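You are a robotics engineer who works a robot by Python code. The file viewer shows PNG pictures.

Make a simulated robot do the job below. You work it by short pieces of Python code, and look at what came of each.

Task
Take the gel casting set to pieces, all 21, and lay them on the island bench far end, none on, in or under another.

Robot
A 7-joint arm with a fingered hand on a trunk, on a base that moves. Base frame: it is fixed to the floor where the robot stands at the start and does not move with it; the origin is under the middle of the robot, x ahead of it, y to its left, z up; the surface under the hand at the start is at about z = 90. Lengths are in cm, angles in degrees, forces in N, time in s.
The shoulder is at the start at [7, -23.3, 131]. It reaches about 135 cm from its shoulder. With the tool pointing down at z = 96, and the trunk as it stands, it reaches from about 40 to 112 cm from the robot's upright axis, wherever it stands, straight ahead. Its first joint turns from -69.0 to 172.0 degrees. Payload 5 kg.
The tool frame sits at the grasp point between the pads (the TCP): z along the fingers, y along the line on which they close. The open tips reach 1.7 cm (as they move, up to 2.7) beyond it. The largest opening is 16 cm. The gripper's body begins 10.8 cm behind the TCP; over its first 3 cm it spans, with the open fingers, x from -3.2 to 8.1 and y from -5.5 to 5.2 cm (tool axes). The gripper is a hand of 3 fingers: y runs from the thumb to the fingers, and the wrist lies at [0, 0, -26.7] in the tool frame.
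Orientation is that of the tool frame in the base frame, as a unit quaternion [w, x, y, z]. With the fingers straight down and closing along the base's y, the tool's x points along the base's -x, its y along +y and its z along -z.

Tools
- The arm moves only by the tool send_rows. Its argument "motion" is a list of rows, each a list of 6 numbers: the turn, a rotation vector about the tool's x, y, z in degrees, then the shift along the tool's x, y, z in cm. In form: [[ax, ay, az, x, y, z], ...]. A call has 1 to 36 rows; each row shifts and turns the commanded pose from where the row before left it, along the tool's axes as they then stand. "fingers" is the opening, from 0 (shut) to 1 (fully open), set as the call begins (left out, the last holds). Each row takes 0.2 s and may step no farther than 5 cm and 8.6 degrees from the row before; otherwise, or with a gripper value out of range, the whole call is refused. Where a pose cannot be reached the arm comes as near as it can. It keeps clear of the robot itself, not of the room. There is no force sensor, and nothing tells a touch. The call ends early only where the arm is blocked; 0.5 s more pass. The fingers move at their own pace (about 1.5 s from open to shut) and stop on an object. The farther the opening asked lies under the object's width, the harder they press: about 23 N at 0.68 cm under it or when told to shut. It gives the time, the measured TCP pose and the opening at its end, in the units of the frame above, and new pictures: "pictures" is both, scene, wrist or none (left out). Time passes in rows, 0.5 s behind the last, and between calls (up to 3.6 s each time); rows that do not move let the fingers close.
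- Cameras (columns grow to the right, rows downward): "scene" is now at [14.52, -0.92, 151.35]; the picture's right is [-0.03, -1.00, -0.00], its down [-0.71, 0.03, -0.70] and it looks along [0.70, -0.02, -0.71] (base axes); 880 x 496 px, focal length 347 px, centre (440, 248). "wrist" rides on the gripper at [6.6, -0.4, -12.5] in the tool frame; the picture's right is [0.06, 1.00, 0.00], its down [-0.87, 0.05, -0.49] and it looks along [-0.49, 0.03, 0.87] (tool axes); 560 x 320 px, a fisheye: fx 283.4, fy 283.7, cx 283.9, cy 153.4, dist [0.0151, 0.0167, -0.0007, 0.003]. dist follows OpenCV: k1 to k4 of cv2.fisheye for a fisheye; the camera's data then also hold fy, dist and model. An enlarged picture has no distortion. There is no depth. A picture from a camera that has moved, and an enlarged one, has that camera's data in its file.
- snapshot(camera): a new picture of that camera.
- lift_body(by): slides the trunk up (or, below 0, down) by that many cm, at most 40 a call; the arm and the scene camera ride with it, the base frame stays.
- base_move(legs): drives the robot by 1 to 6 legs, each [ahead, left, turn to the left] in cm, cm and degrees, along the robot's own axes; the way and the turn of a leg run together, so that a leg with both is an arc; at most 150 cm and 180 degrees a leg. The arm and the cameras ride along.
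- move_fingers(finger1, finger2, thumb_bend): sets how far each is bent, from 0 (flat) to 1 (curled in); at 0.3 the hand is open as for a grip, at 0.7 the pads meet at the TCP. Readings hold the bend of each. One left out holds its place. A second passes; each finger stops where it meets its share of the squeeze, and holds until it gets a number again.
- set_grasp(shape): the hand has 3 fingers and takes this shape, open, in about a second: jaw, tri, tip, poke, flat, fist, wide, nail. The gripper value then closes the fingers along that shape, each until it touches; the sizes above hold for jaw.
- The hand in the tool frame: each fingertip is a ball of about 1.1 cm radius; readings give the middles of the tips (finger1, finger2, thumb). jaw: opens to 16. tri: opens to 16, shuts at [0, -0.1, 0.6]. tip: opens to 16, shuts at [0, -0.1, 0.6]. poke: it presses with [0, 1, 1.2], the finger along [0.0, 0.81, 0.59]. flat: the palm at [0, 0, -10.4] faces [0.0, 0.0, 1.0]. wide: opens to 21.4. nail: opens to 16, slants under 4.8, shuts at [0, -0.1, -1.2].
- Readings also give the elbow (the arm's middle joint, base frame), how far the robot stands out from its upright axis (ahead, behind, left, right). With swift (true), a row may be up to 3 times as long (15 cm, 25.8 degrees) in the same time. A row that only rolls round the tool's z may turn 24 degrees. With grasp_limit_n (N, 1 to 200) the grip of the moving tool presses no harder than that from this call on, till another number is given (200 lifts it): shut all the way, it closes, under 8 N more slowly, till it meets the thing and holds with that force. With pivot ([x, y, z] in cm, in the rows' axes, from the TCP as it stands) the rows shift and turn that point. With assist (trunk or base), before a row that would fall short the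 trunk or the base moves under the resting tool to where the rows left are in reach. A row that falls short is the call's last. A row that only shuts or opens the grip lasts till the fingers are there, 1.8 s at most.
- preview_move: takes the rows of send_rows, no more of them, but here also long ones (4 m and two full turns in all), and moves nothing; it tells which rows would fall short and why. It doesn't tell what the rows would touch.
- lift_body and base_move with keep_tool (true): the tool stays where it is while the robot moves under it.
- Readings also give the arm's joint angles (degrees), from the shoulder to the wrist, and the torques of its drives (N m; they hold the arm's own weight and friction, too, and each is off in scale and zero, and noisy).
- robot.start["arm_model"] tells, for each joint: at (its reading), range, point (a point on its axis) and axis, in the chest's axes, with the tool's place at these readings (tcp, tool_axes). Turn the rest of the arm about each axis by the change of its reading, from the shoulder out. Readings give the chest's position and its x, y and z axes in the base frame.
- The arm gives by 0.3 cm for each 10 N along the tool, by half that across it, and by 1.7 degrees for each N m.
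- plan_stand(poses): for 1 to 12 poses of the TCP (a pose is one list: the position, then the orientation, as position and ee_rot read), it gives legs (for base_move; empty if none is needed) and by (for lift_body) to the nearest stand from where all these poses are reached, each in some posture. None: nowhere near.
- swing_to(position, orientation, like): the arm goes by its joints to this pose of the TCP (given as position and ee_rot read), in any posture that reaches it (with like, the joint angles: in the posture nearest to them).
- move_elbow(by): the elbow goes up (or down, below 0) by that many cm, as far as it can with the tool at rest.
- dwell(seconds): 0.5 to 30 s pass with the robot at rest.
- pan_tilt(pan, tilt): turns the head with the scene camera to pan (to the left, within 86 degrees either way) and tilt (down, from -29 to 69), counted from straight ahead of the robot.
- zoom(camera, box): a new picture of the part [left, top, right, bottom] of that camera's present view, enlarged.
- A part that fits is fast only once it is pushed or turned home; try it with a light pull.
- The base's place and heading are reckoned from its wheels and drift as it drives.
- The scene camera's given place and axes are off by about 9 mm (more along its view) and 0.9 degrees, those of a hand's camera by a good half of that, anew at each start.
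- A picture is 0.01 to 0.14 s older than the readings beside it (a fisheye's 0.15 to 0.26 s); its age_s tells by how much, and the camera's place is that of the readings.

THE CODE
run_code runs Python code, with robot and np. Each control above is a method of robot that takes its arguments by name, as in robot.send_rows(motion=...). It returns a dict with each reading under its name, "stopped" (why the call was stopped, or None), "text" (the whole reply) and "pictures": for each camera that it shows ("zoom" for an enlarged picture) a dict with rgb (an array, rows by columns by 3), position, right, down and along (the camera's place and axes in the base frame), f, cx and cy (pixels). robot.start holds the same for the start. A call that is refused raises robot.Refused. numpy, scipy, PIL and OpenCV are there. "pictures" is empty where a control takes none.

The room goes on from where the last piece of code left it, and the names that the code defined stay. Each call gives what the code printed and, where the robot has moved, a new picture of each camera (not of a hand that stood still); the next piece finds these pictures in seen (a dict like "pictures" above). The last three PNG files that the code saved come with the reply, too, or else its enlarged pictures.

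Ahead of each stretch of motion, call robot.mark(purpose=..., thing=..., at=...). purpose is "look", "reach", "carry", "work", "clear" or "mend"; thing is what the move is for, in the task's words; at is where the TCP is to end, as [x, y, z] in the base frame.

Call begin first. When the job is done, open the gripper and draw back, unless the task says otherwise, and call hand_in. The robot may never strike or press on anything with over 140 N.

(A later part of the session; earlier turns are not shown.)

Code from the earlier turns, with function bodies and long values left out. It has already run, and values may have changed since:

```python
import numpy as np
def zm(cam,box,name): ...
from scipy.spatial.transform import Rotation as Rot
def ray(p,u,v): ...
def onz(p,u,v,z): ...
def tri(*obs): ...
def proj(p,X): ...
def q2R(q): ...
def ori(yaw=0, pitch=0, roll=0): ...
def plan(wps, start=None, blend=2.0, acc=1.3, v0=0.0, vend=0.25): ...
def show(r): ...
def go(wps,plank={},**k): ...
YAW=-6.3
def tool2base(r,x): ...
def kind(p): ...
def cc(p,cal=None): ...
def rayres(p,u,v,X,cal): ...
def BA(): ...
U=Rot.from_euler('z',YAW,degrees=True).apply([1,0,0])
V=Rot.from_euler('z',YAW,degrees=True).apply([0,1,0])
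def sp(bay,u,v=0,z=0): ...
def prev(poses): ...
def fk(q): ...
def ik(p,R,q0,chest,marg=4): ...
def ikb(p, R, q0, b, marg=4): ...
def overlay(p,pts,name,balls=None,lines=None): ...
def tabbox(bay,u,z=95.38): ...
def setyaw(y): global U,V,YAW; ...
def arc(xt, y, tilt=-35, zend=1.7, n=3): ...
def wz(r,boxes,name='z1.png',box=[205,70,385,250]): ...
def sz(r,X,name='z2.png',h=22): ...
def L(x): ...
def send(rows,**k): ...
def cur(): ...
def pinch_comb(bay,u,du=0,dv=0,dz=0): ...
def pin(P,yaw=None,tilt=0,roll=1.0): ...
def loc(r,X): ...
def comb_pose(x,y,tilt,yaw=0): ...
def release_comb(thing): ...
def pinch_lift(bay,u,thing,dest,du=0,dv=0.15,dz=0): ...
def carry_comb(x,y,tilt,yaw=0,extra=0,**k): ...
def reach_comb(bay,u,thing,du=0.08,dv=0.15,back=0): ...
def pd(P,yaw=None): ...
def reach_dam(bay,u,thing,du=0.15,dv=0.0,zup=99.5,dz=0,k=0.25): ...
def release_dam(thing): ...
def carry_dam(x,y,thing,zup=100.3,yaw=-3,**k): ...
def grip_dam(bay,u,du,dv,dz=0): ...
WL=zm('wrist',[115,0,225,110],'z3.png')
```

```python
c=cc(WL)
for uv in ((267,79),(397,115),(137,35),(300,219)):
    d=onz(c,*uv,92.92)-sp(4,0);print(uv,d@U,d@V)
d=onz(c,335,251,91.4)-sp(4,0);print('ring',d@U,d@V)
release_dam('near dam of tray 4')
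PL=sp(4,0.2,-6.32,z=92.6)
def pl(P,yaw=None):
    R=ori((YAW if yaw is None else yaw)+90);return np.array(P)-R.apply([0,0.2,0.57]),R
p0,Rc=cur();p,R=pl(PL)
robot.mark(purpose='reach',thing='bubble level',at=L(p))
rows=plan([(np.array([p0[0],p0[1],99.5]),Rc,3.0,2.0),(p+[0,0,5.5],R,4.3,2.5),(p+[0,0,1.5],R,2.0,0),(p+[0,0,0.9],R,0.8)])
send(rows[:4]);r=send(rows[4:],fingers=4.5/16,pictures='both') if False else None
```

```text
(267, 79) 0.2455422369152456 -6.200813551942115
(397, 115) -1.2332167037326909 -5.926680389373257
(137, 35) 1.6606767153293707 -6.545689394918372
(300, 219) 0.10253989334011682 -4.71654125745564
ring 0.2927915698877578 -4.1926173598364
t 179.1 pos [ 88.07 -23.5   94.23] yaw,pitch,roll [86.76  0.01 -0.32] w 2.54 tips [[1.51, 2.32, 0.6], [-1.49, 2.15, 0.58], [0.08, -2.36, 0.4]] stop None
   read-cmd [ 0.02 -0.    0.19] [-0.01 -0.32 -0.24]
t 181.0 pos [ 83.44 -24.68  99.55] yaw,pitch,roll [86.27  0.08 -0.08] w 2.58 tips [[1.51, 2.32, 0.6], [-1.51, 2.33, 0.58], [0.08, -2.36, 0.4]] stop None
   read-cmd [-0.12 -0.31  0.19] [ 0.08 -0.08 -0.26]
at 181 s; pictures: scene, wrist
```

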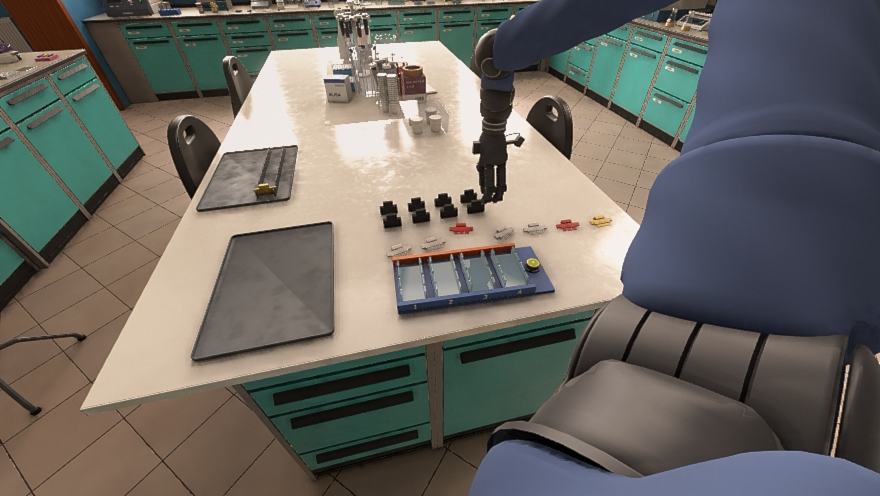

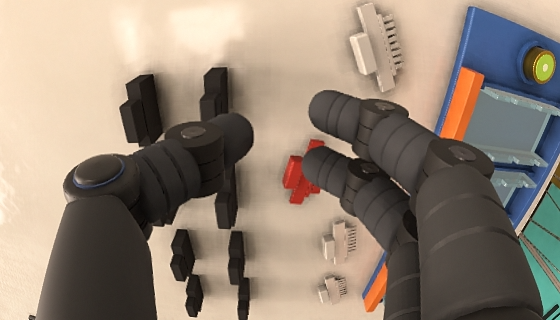

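```python
PL=sp(4,0.32,-6.25,z=92.55)
def pl(P,yaw=None):
    R=ori((YAW if yaw is None else yaw)+90);return np.array(P)-R.apply([0,0.24,0.57]),R
p,R=pl(PL)
robot.mark(purpose='reach',thing='bubble level',at=L(p))
r=go([(p+[0,0,5.5],R,4.3,2.5),(p+[0,0,1.5],R,2.0,0),(p,R,0.7)],fingers=4.1/16,pictures='both')
circ=lambda C,rr,z:[np.array([C[0]+rr*np.cos(a),C[1]+rr*np.sin(a),z]) for a in np.linspace(0,2*np.pi,30)]
wz(r,[circ(PL,1.5,92.92)]);sz(r,PL);print(loc(r,PL))
```

```text
t 184.4 pos [ 61.11 -28.76  93.22] yaw,pitch,roll [84.09 -0.01  0.16] w 4.13 tips [[1.51, 3.1, 0.6], [-1.54, 3.14, 0.67], [-0.02, -3.14, 0.34]] stop None
   read-cmd [-0.15 -0.09  0.1 ] [ 0.01  0.16 -0.11]
[[-3.   -1.61 92.63]
 [-3.04  1.44 92.56]
 [ 3.24 -0.09 92.87]]
at 184 s; pictures: scene, wrist, z1.png, z2.png
```

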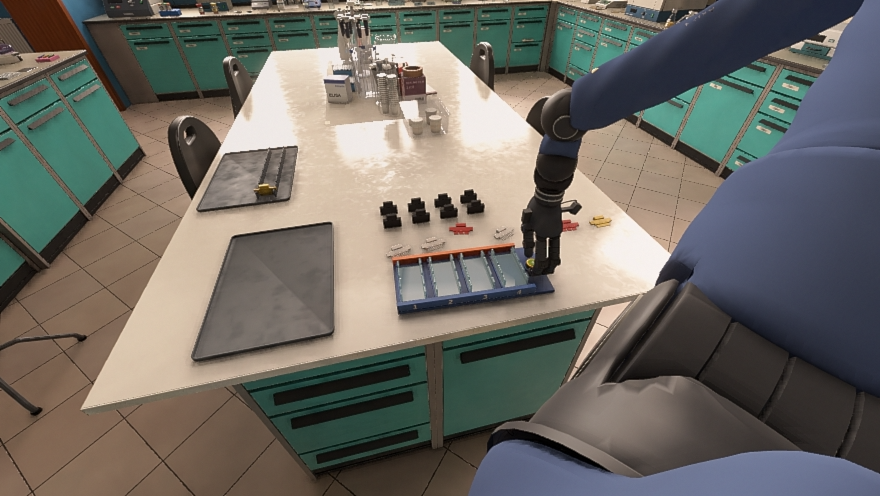

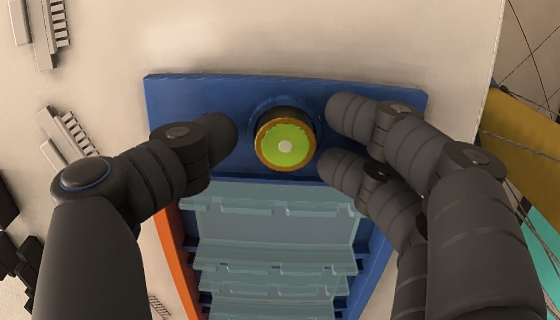

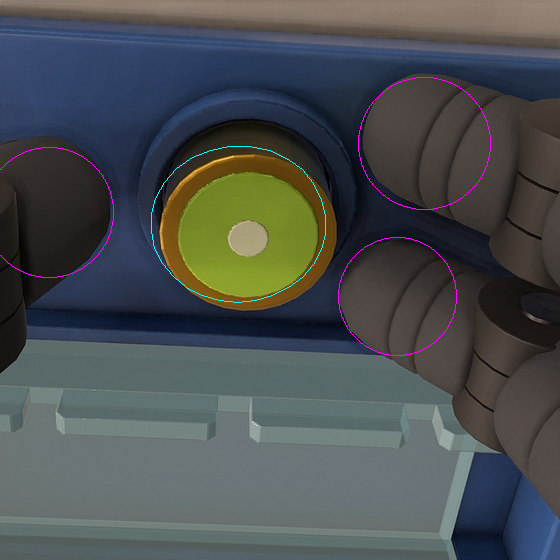

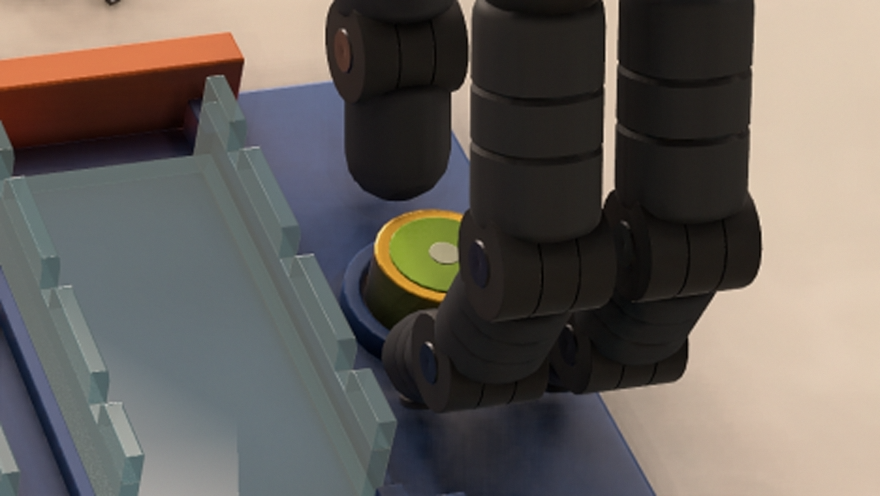

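```python
PL2=PL+V*0.18+[0,0,-0.08]
R=ori(YAW+90)*Rot.from_euler('x',-2,degrees=True);p=PL2-R.apply([0,0.24,0.55])
r=send(plan([(p,R,0.6)])+[[0]*6]*2,fingers=1.5/16,grasp_limit_n=12,pictures='wrist');print(loc(r,PL));wz(r,[circ(PL,1.5,92.92)],'z3.png')
robot.mark(purpose='carry',thing='bubble level',at=[67,-38,92.1])
r=go([(p+[0,0,1.2],R,0.5)],pictures='both');wz(r,[circ(PL,1.5,92.92)]);sz(r,PL);
```

```text
t 185.5 pos [ 61.18 -28.47  93.1 ] yaw,pitch,roll [84.24  0.31  1.88] w 2.36 tips [[1.55, 2.23, 0.57], [-1.5, 2.14, 0.61], [-0.01, -2.01, 0.33]] stop None
   read-cmd [-0.12  0.03  0.09] [ 0.3  -0.15  0.04]
[[-2.11 -1.35 92.6 ]
 [-2.02  1.7  92.57]
 [ 2.14  0.21 92.7 ]]
t 186.5 pos [ 61.22 -28.43  94.14] yaw,pitch,roll [84.    0.15  1.71] w 2.23 tips [[1.47, 1.99, 0.62], [-1.55, 1.96, 0.63], [0.03, -2.05, 0.49]] stop None
   read-cmd [-0.08  0.07 -0.07] [ 0.12 -0.3  -0.2 ]
at 187 s; pictures: scene, wrist, z3.png, z1.png, z2.png
```

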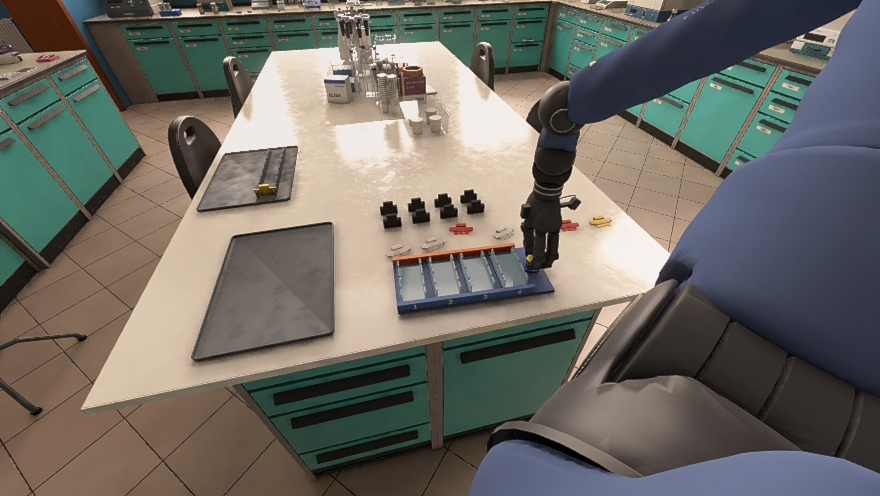

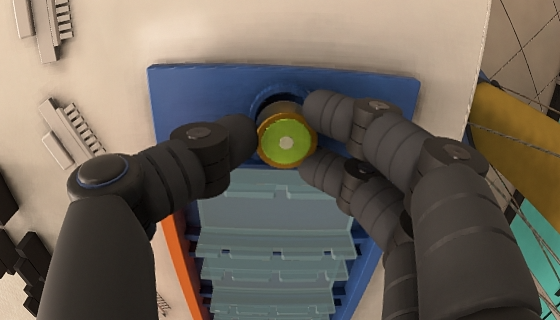

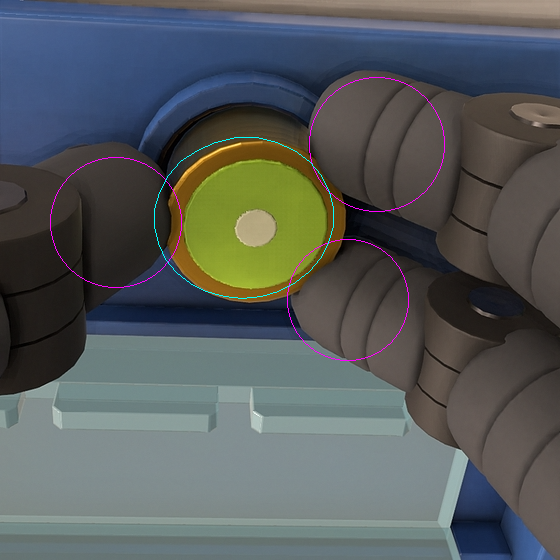

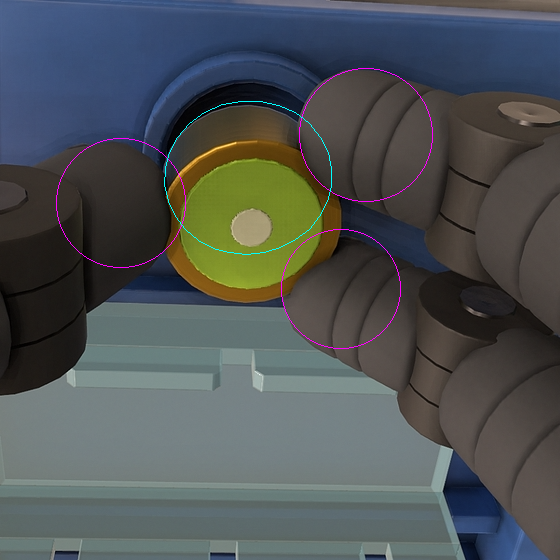

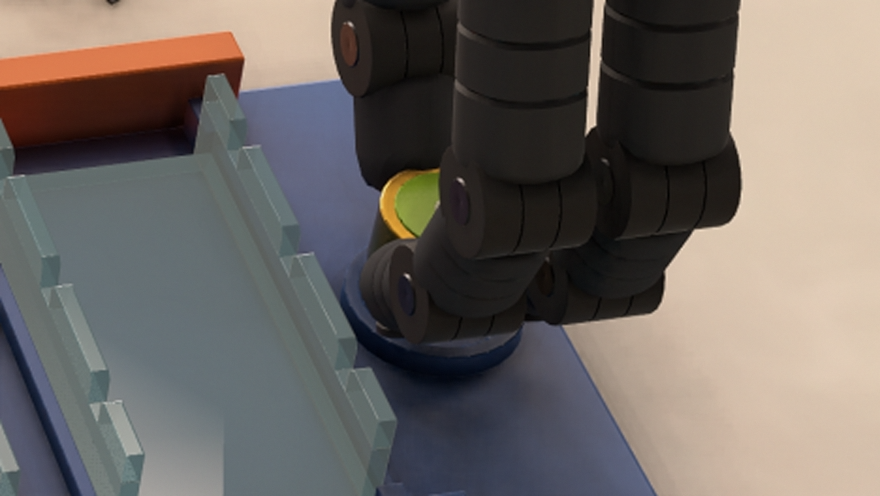

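```python
p0,Rc=cur();Rl=Rot.from_euler('z',-20,degrees=True)*Rc;pL=np.array([66.5,-38.2,91.98])
r=go([(p0+[0,0,1.3],Rc,1.5,0.6),(pL+[0,0,3.2],Rl,3.0,1.5),(pL+[0,0,0.8],Rl,1.5,0),(pL,Rl,0.5)],pictures='both');wz(r,[]);sz(r,pL,h=26);print(tool2base(r,r['fingertips']))
```

```text
t 188.6 pos [ 66.39 -38.2   91.96] yaw,pitch,roll [64.26  0.14  1.94] w 2.23 tips [[1.47, 1.99, 0.62], [-1.55, 1.96, 0.63], [0.03, -2.05, 0.49]] stop None
   read-cmd [-0.11  0.   -0.02] [ 0.1  -0.11  0.06]
[[ 63.94 -38.65  91.4 ]
 [ 65.28 -35.94  91.4 ]
 [ 68.21 -39.11  91.4 ]]
at 189 s; pictures: scene, wrist, z1.png, z2.png
```

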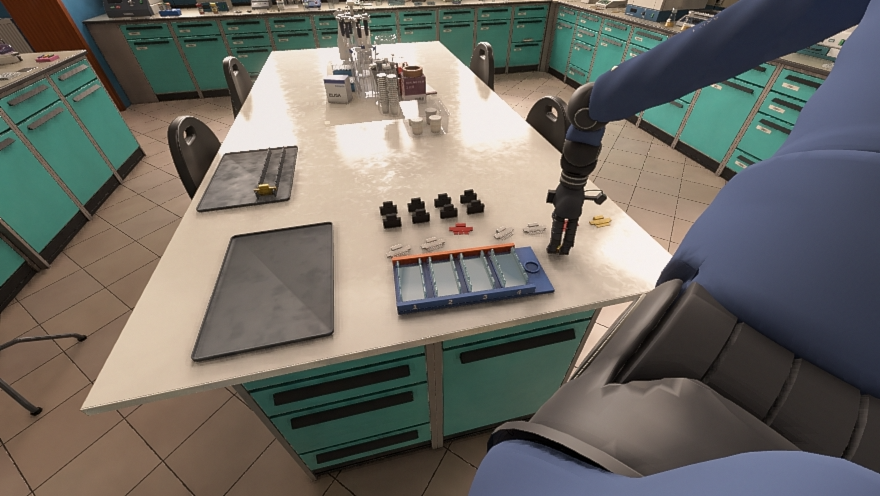

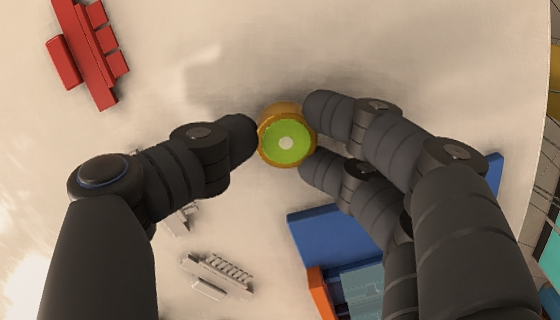

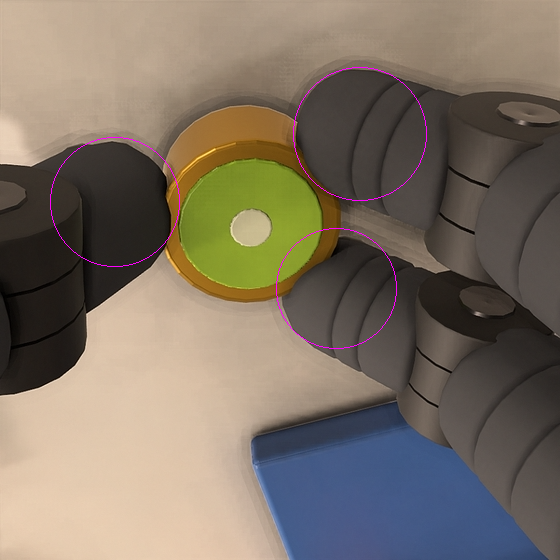

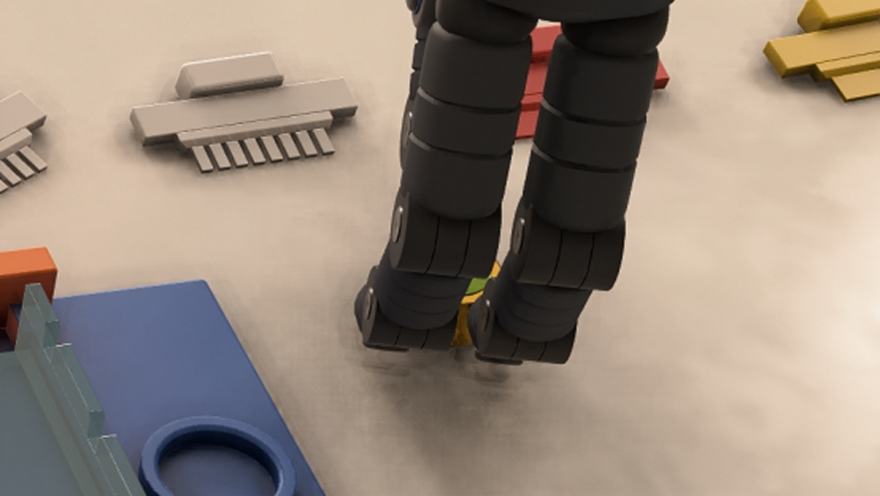

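```python
p0,Rc=cur()
robot.mark(purpose='clear',thing='bubble level',at=L(p0+[0,0,3.2]))
send([[0,0,0,0,0,0.05],[0]*6]+plan([(p0+[0,0,3.2],Rc,1.5)],start=(p0+Rc.apply([0,0,0.05]),Rc),vend=1.0),fingers=3.7/16)
ZW=93.37
def pt(C,yaw=None):
    # C: the tray's middle, z of the TCP
    R=ori(YAW if yaw is None else yaw);return np.array(C)+R.apply([0,2.76+0.05,0]),R
def walls(bay): return [[sp(bay,a,s*b,93.6) for a,b in ((-5.6,2.55),(5.6,2.55),(5.6,2.96),(-5.6,2.96),(-5.6,2.55))] for s in (1,-1)]
def reach_tray(bay,thing,du=0.2,dv=0.0,dz=0,rise=True):
    p0,Rc=cur();p,R=pt(sp(bay,du,dv,z=ZW))
    robot.mark(purpose='reach',thing=thing,at=L(p))
    up=np.array([p0[0],p0[1],99.0])
    rows=plan([(up,Rc,3.0,1.5),(p+[0,0,5.0],R,4.3,2.3),(p+[0,0,1.8],R,2.0,0),(p+[0,0,dz],R,0.8)])
    pv=robot.preview_move(motion=rows)['text'];print(len(rows),pv.split('\n')[0]);assert pv.startswith('every row')
    r=send(rows,fingers=1.9/16,pictures='both')
    wz(r,walls(bay));sz(r,sp(bay,0,1,z=92.5),h=26);print(loc(r,sp(bay,0)));return r
r=reach_tray(1,'gel tray 1',du=0.25,dv=-0.1,dz=0.3)
```

```text
t 190.8 pos [ 66.35 -38.17  95.17] yaw,pitch,roll [64.26  0.14  1.94] w 3.6 tips [[1.51, 2.95, 0.72], [-1.59, 2.82, 0.61], [-0.01, -3.02, 0.46]] stop None
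   read-cmd [-0.15  0.03 -0.01] [ 0.1  -0.11  0.06]
17 every row is in reach
t 194.7 pos [64.27  4.43 93.7 ] yaw,pitch,roll [-5.84 -0.    0.  ] w 1.94 tips [[1.51, 2.0, 0.71], [-1.48, 2.0, 0.65], [0.02, -2.18, 0.47]] stop None
   read-cmd [-0.04  0.04  0.03] [ 0.    0.   -0.05]
[[-1.3   4.75 92.99]
 [ 1.69  4.75 93.05]
 [ 0.19  0.57 93.23]]
at 195 s; pictures: scene, wrist, z1.png, z2.png
```

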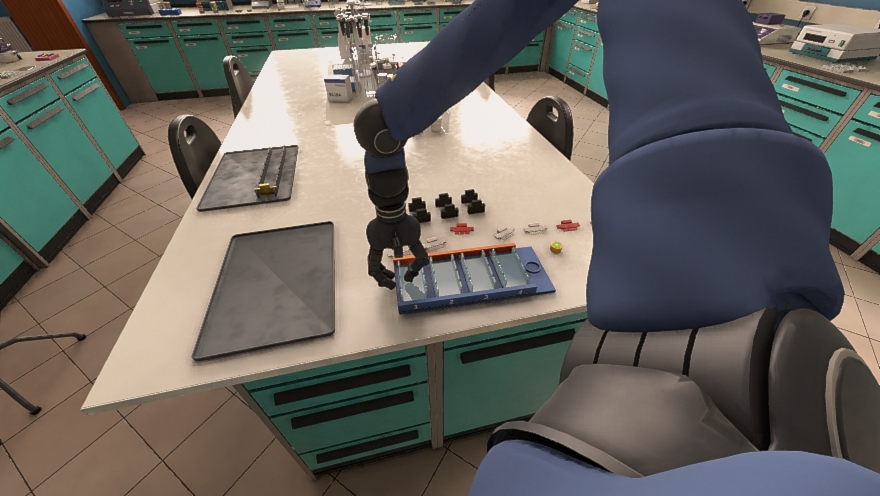

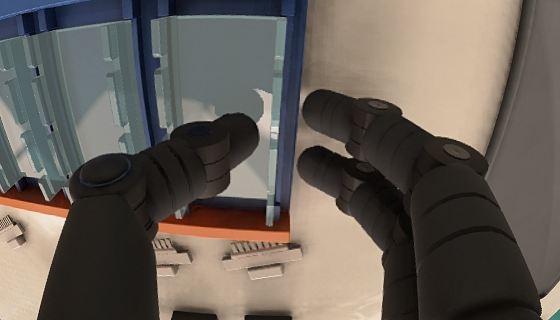

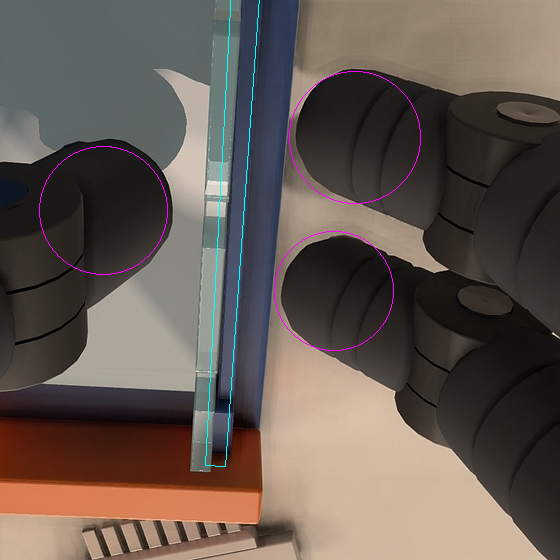

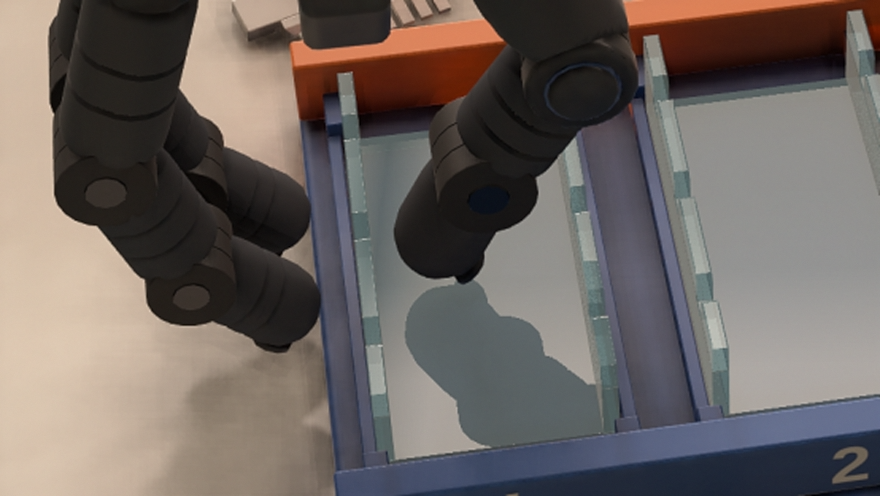

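```python
def grip_tray(bay,du,dv,dz=0):
    p,R=pt(sp(bay,du,dv,z=ZW+dz))
    r=send(plan([(p,R,0.6)])+[[0]*6]*2,fingers=0.0,grasp_limit_n=18);print(loc(r,sp(bay,0)));return r
grip_tray(1,0.25,-0.35,0.03)
p0,Rc=cur()
robot.mark(purpose='carry',thing='gel tray 1',at=L(pt([91,-47,92.4],-3)[0]))
r=go([(p0+[0,0,2.2],Rc,0.7)],pictures='both');wz(r,walls(1),box=[150,30,385,265]);St=sz(r,sp(1,0,1,z=93.5),h=30);print(loc(r,sp(1,0)))
```

```text
t 195.8 pos [64.19  4.23 93.6 ] yaw,pitch,roll [-5.84 -0.    0.  ] w 0.0 tips [[1.5, 1.02, 0.69], [-1.55, 1.11, 0.7], [0.04, -1.35, 0.49]] stop None
   read-cmd [-0.09  0.09  0.2 ] [ 0.   -0.   -0.04]
[[-1.35  3.56 92.91]
 [ 1.7   3.65 92.9 ]
 [ 0.11  1.19 93.11]]
t 197.0 pos [64.22  4.19 95.74] yaw,pitch,roll [-5.84  0.11  0.01] w 0.0 tips [[1.46, 0.96, 0.68], [-1.56, 0.96, 0.58], [0.09, -1.13, 0.47]] stop None
   read-cmd [-0.06  0.05  0.14] [-0.01 -0.11 -0.04]
[[-1.27  3.47 95.06]
 [ 1.75  3.46 95.16]
 [ 0.09  1.37 95.27]]
at 197 s; pictures: scene, wrist, z1.png, z2.png
```

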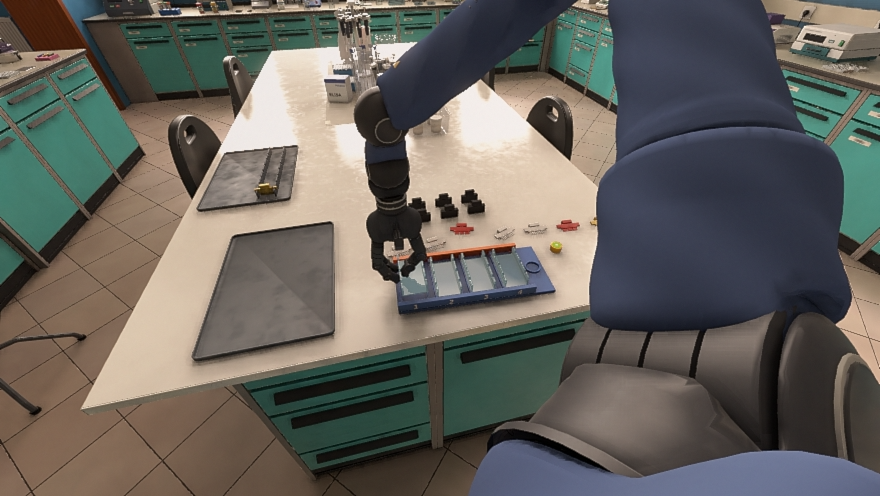

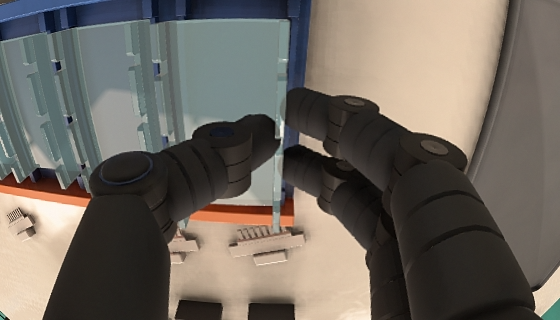

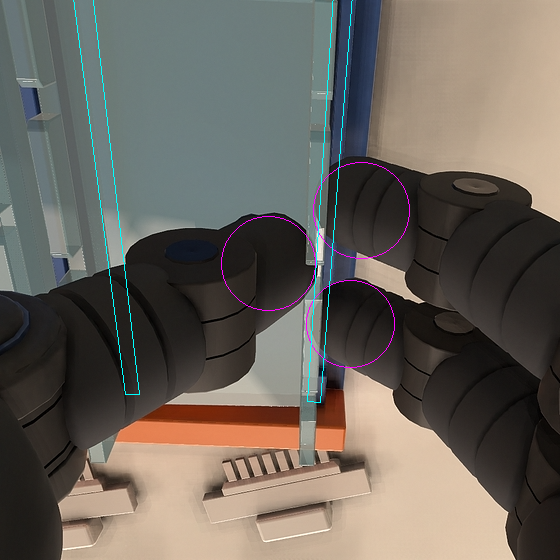

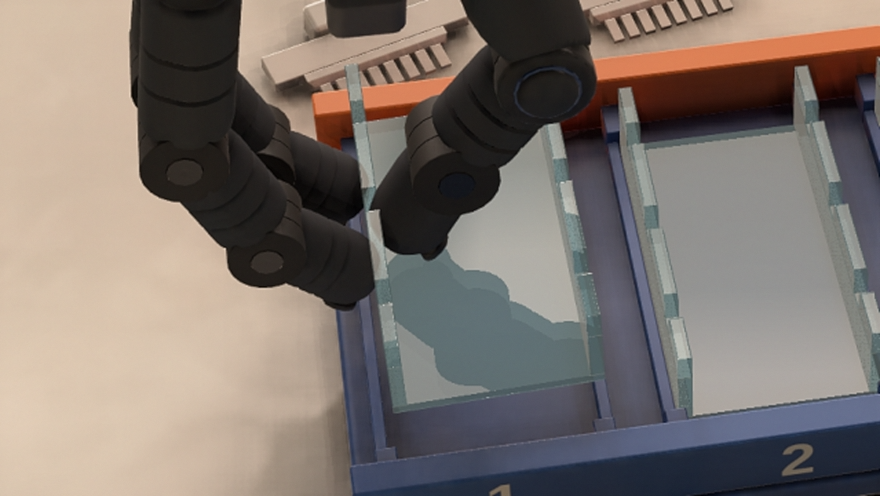

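```python
def carry_tray(x,y,thing,zup=99.3,yaw=-4,zf=92.33,slow=0):
    p0,Rc=cur();p,R=pt([x,y,zf],yaw)
    robot.mark(purpose='carry',thing=thing,at=L(p))
    top=np.array([p0[0],p0[1],zup]);mid=np.array([p[0],p[1],zup-1.0])
    w=[(p0+[0,0,slow],Rc,0.9,0)] if slow else []
    rows=plan(w+[(top,Rc,2.2,1.5),(mid,R,4.0,2.5),(p+[0,0,1.0],R,2.0,0),(p,R,0.5)],acc=1.0)
    pv=robot.preview_move(motion=rows)['text'];print(len(rows),pv.split('\n')[0]);assert pv.startswith('every row')
    r=send(rows,pictures='both');wz(r,[],box=[130,10,385,265]);sz(r,[x,y,91],h=28);return r
r=carry_tray(90,-46,'gel tray 1')
```

```text
22 every row is in reach
t 201.8 pos [ 90.04 -43.25  92.43] yaw,pitch,roll [-4.24  0.23 -0.11] w 0.0 tips [[1.46, 0.96, 0.68], [-1.56, 0.96, 0.58], [0.09, -1.13, 0.47]] stop None
   read-cmd [-0.16 -0.05  0.1 ] [-0.12 -0.23 -0.24]
at 202 s; pictures: scene, wrist, z1.png, z2.png
```

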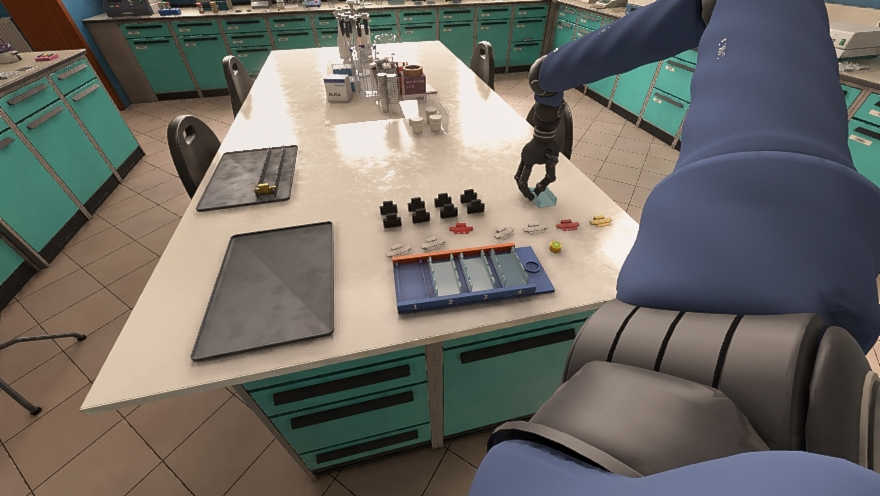

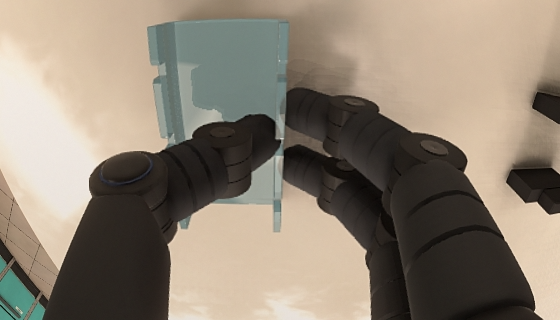

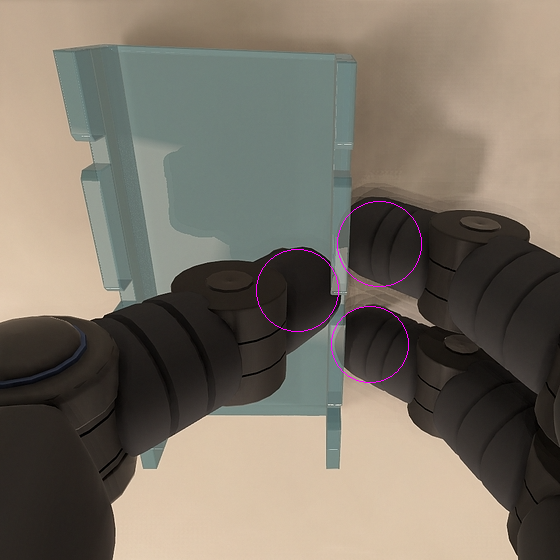

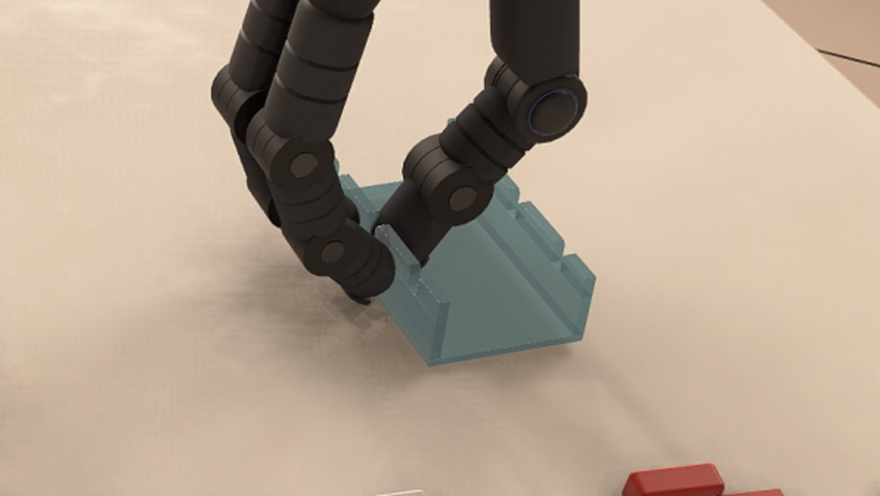

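```python
def release_tray(thing):
    p0,Rc=cur()
    robot.mark(purpose='clear',thing=thing,at=L(p0))
    return send([[0]*6],fingers=1.9/16)
release_tray('gel tray 1')
r=reach_tray(2,'gel tray 2',du=0.25,dv=-0.2,dz=0.03)
```

```text
t 203.9 pos [ 89.99 -43.16  92.5 ] yaw,pitch,roll [-4.24  0.35 -0.1 ] w 1.89 tips [[1.51, 1.95, 0.65], [-1.47, 2.01, 0.58], [-0.01, -2.25, 0.55]] stop None
   read-cmd [-0.21  0.04  0.17] [-0.13 -0.34 -0.24]
20 every row is in reach
t 208.2 pos [63.4  -3.78 93.6 ] yaw,pitch,roll [-5.84  0.12 -0.11] w 1.89 tips [[1.51, 1.95, 0.65], [-1.47, 2.01, 0.58], [-0.01, -2.25, 0.55]] stop None
   read-cmd [-0.08 -0.03  0.2 ] [-0.12 -0.11 -0.04]
[[-1.33  4.52 92.94]
 [ 1.65  4.58 93.02]
 [ 0.18  0.32 93.05]]
at 208 s; pictures: scene, wrist, z1.png, z2.png
```

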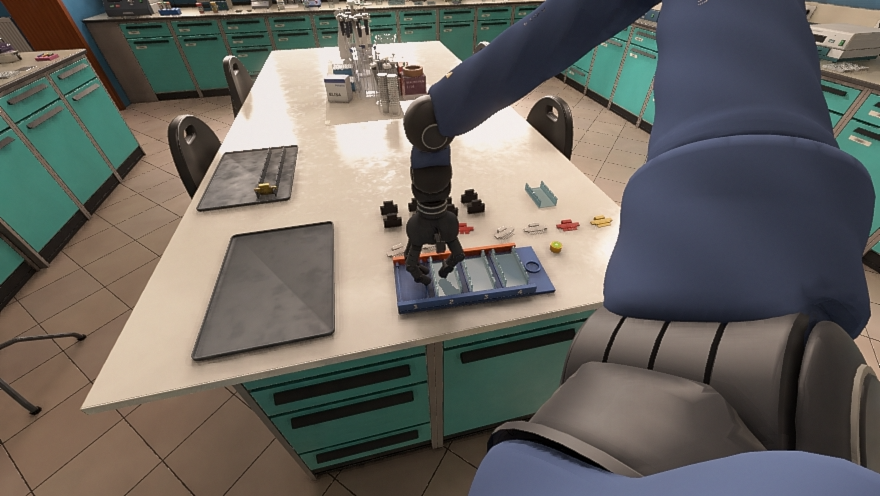

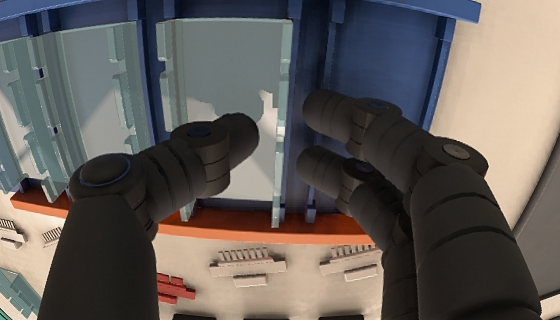

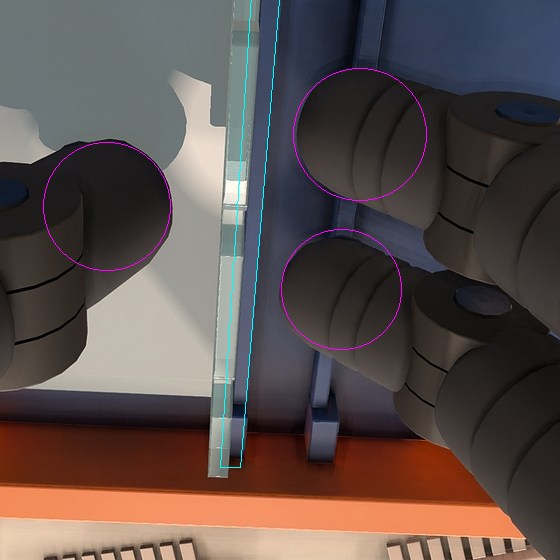

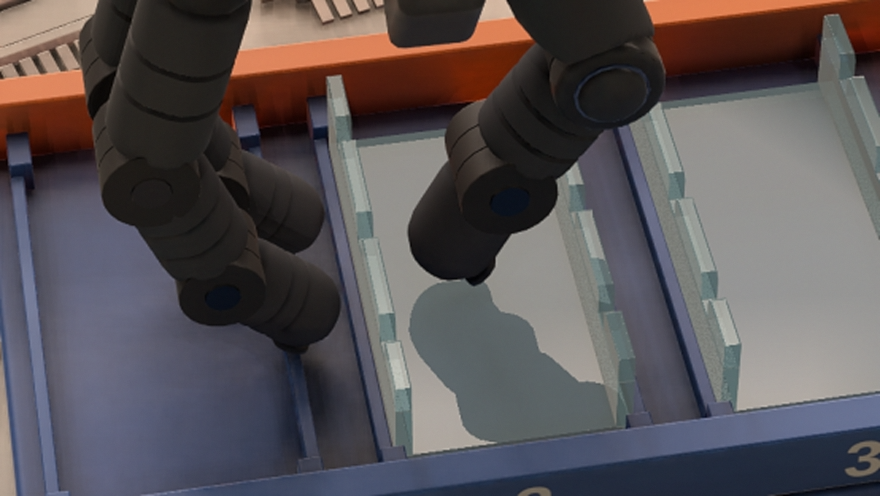

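```python
r=grip_tray(2,0.25,-0.17,0.05)
assert r['width']<0.6
r=carry_tray(90.5,-36.3,'gel tray 2',slow=1.8,zup=99.8,zf=92.25)
```

```text
t 209.9 pos [63.43 -3.74 93.57] yaw,pitch,roll [-5.84  0.12 -0.11] w 0.03 tips [[1.55, 1.0, 0.57], [-1.48, 1.03, 0.6], [0.07, -0.98, 0.4]] stop None
   read-cmd [-0.05 -0.02  0.15] [-0.12 -0.11 -0.04]
[[-1.35  3.62 92.99]
 [ 1.68  3.64 92.97]
 [ 0.13  1.63 93.17]]
21 every row is in reach
t 214.4 pos [ 90.56 -33.31  92.65] yaw,pitch,roll [-4.24 -0.12  0.11] w 0.03 tips [[1.55, 1.0, 0.57], [-1.48, 1.03, 0.6], [0.07, -0.98, 0.4]] stop None
   read-cmd [-0.14  0.19  0.4 ] [ 0.12  0.11 -0.24]
at 214 s; pictures: scene, wrist, z1.png, z2.png
```

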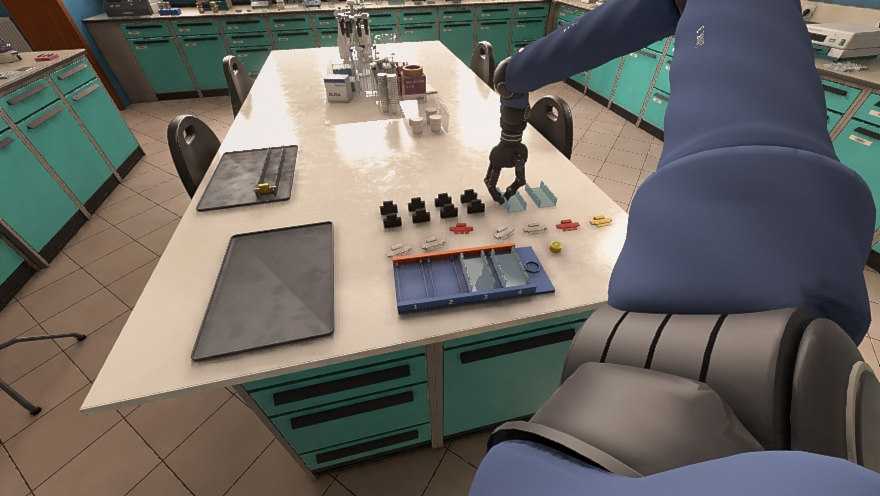

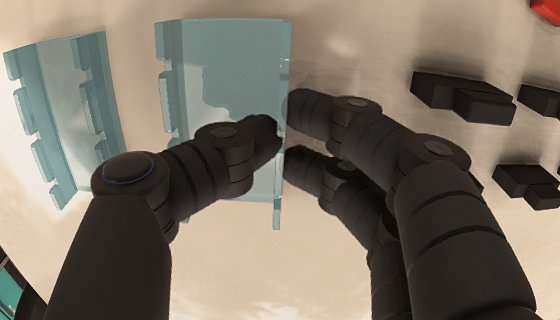

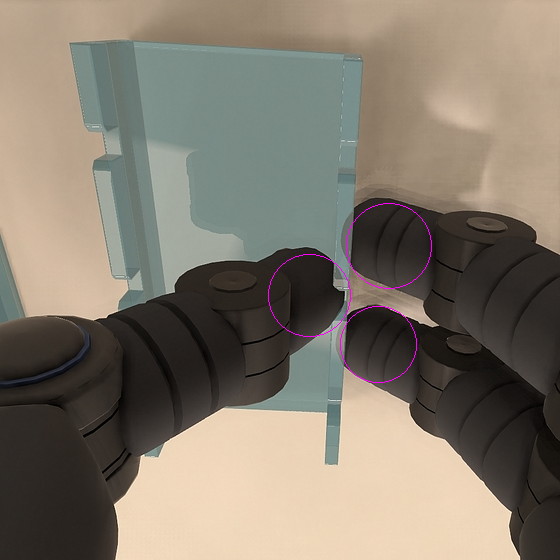

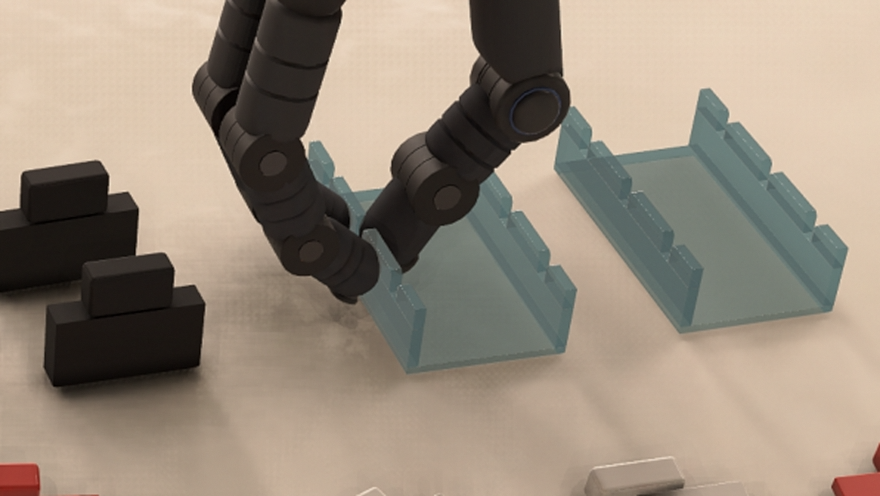

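```python
release_tray('gel tray 2')
r=reach_tray(3,'gel tray 3',du=0.22,dv=-0.05,dz=0.12)
```

```text
t 215.6 pos [ 90.61 -33.4   92.37] yaw,pitch,roll [-4.24 -0.    0.11] w 1.96 tips [[1.53, 1.99, 0.56], [-1.5, 2.03, 0.58], [-0.01, -2.17, 0.53]] stop None
   read-cmd [-0.09  0.1   0.12] [ 0.11 -0.   -0.24]
17 every row is in reach
t 219.4 pos [ 62.51 -11.52  93.57] yaw,pitch,roll [-5.84  0.01 -0.11] w 1.97 tips [[1.53, 1.99, 0.56], [-1.5, 2.03, 0.58], [0.05, -2.12, 0.44]] stop None
   read-cmd [-0.14  0.12  0.08] [-0.11  0.01 -0.04]
[[-1.46  4.85 93.01]
 [ 1.57  4.89 92.99]
 [ 0.02  0.74 93.13]]
at 219 s; pictures: scene, wrist, z1.png, z2.png
```

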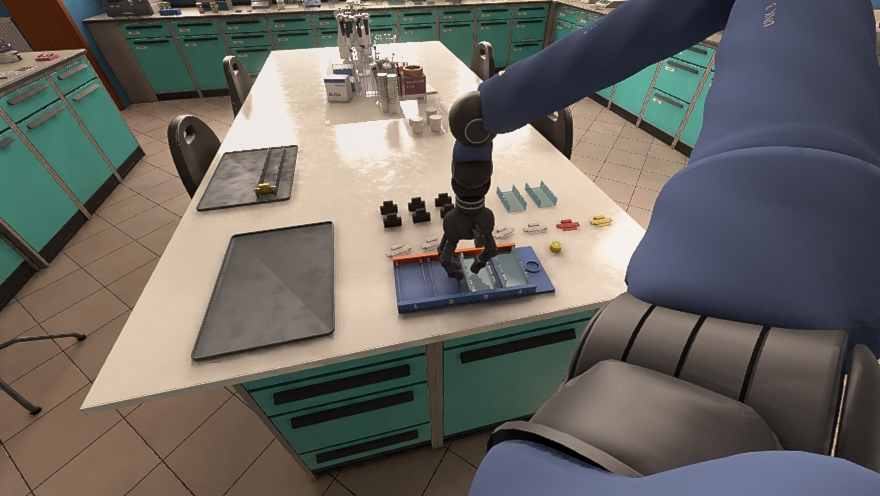

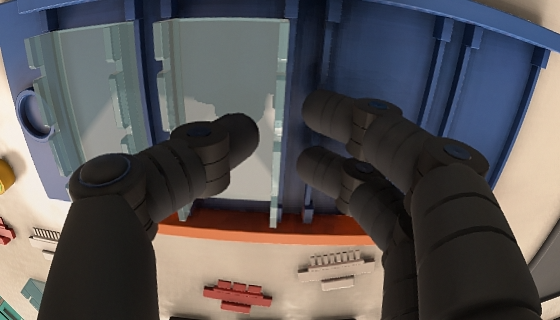

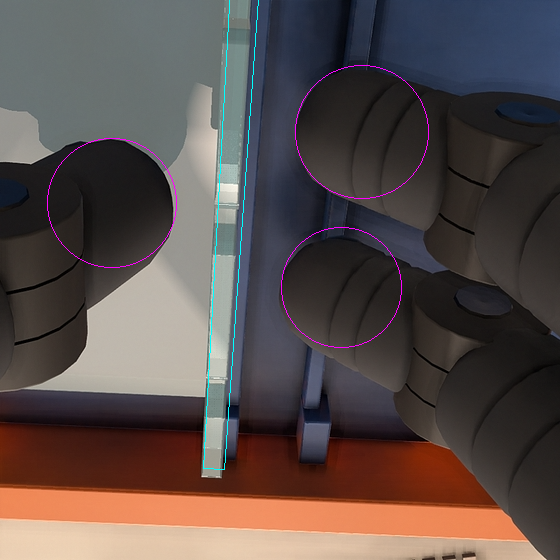

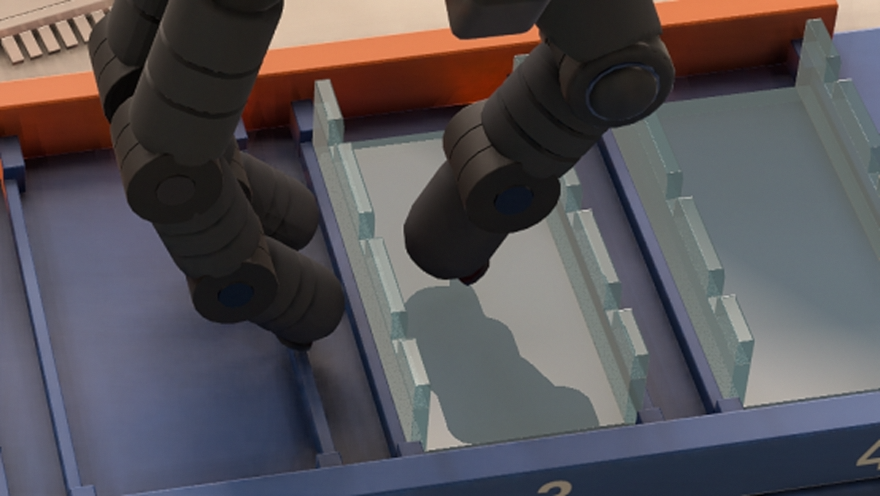

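```python
r=grip_tray(3,0.25,-0.12,0.08)
assert r['width']<0.6
r=carry_tray(57.5,-52.5,'gel tray 3',slow=1.8,zup=98.5,zf=92.36)
```

```text
t 221.7 pos [ 62.61 -11.73  93.51] yaw,pitch,roll [-5.84  0.01 -0.11] w 0.02 tips [[1.55, 0.94, 0.62], [-1.53, 1.02, 0.62], [-0.06, -1.14, 0.35]] stop None
   read-cmd [-0.06 -0.02  0.06] [-0.11  0.01 -0.04]
[[-1.36  3.6  92.89]
 [ 1.72  3.68 92.89]
 [ 0.25  1.52 93.16]]
20 every row is in reach
t 226.0 pos [ 57.48 -49.61  92.54] yaw,pitch,roll [-4.24  0.01 -0.23] w 0.06 tips [[1.55, 0.94, 0.62], [-1.56, 1.07, 0.4], [-0.06, -1.14, 0.35]] stop None
   read-cmd [-0.22  0.09  0.18] [-0.23  0.01 -0.24]
at 226 s; pictures: scene, wrist, z1.png, z2.png
```

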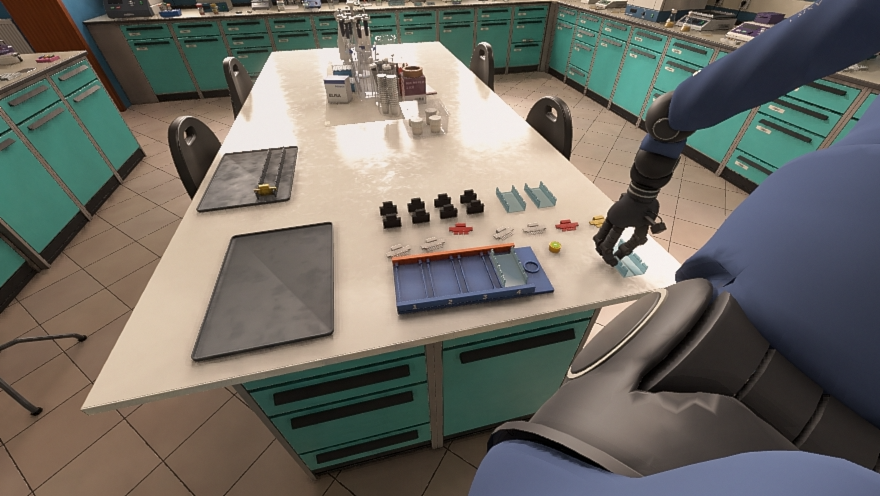

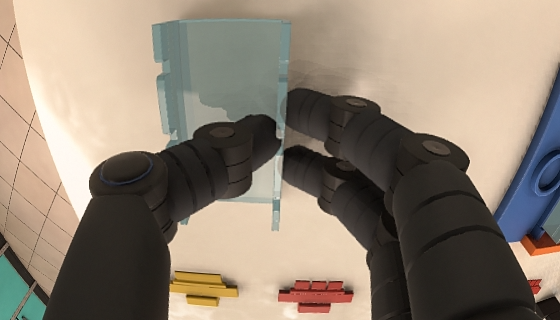

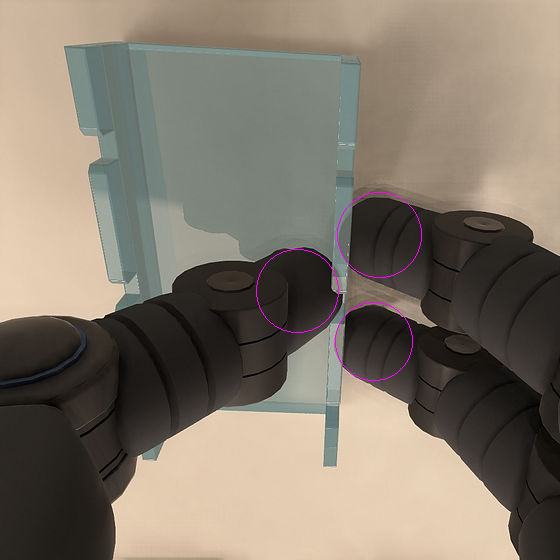

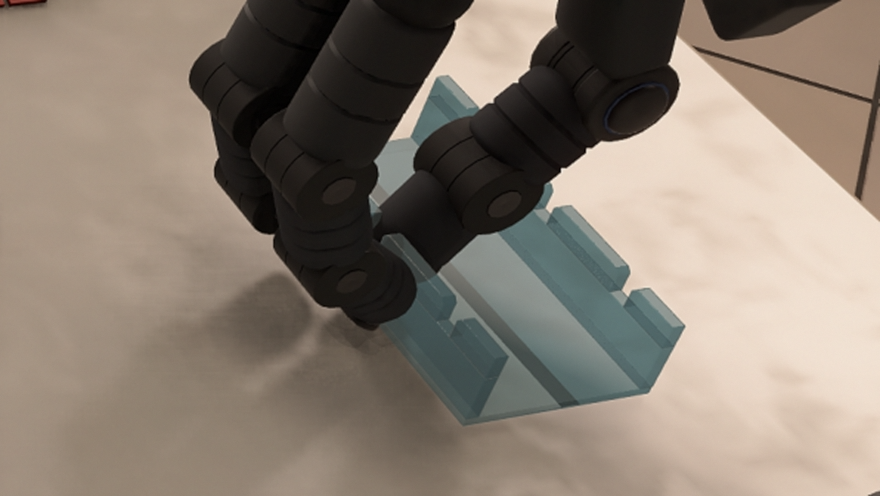

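```python
release_tray('gel tray 3')
r=reach_tray(4,'gel tray 4',du=0.25,dv=-0.05,dz=0.1)
```

```text
t 227.2 pos [ 57.52 -49.58  92.48] yaw,pitch,roll [-4.24  0.01 -0.23] w 1.9 tips [[1.52, 1.99, 0.71], [-1.53, 2.05, 0.67], [-0.03, -2.27, 0.53]] stop None
   read-cmd [-0.18  0.12  0.12] [-0.23  0.01 -0.24]
15 every row is in reach
t 230.7 pos [ 61.8  -19.54  93.46] yaw,pitch,roll [-5.96  0.23  0.01] w 1.9 tips [[1.52, 1.99, 0.71], [-1.53, 2.05, 0.67], [-0.03, -2.27, 0.53]] stop None
   read-cmd [-0.06  0.14 -0.01] [-0.01 -0.23 -0.16]
[[-1.34  4.89 92.74]
 [ 1.71  4.94 92.8 ]
 [ 0.2   0.62 92.93]]
at 231 s; pictures: scene, wrist, z1.png, z2.png
```

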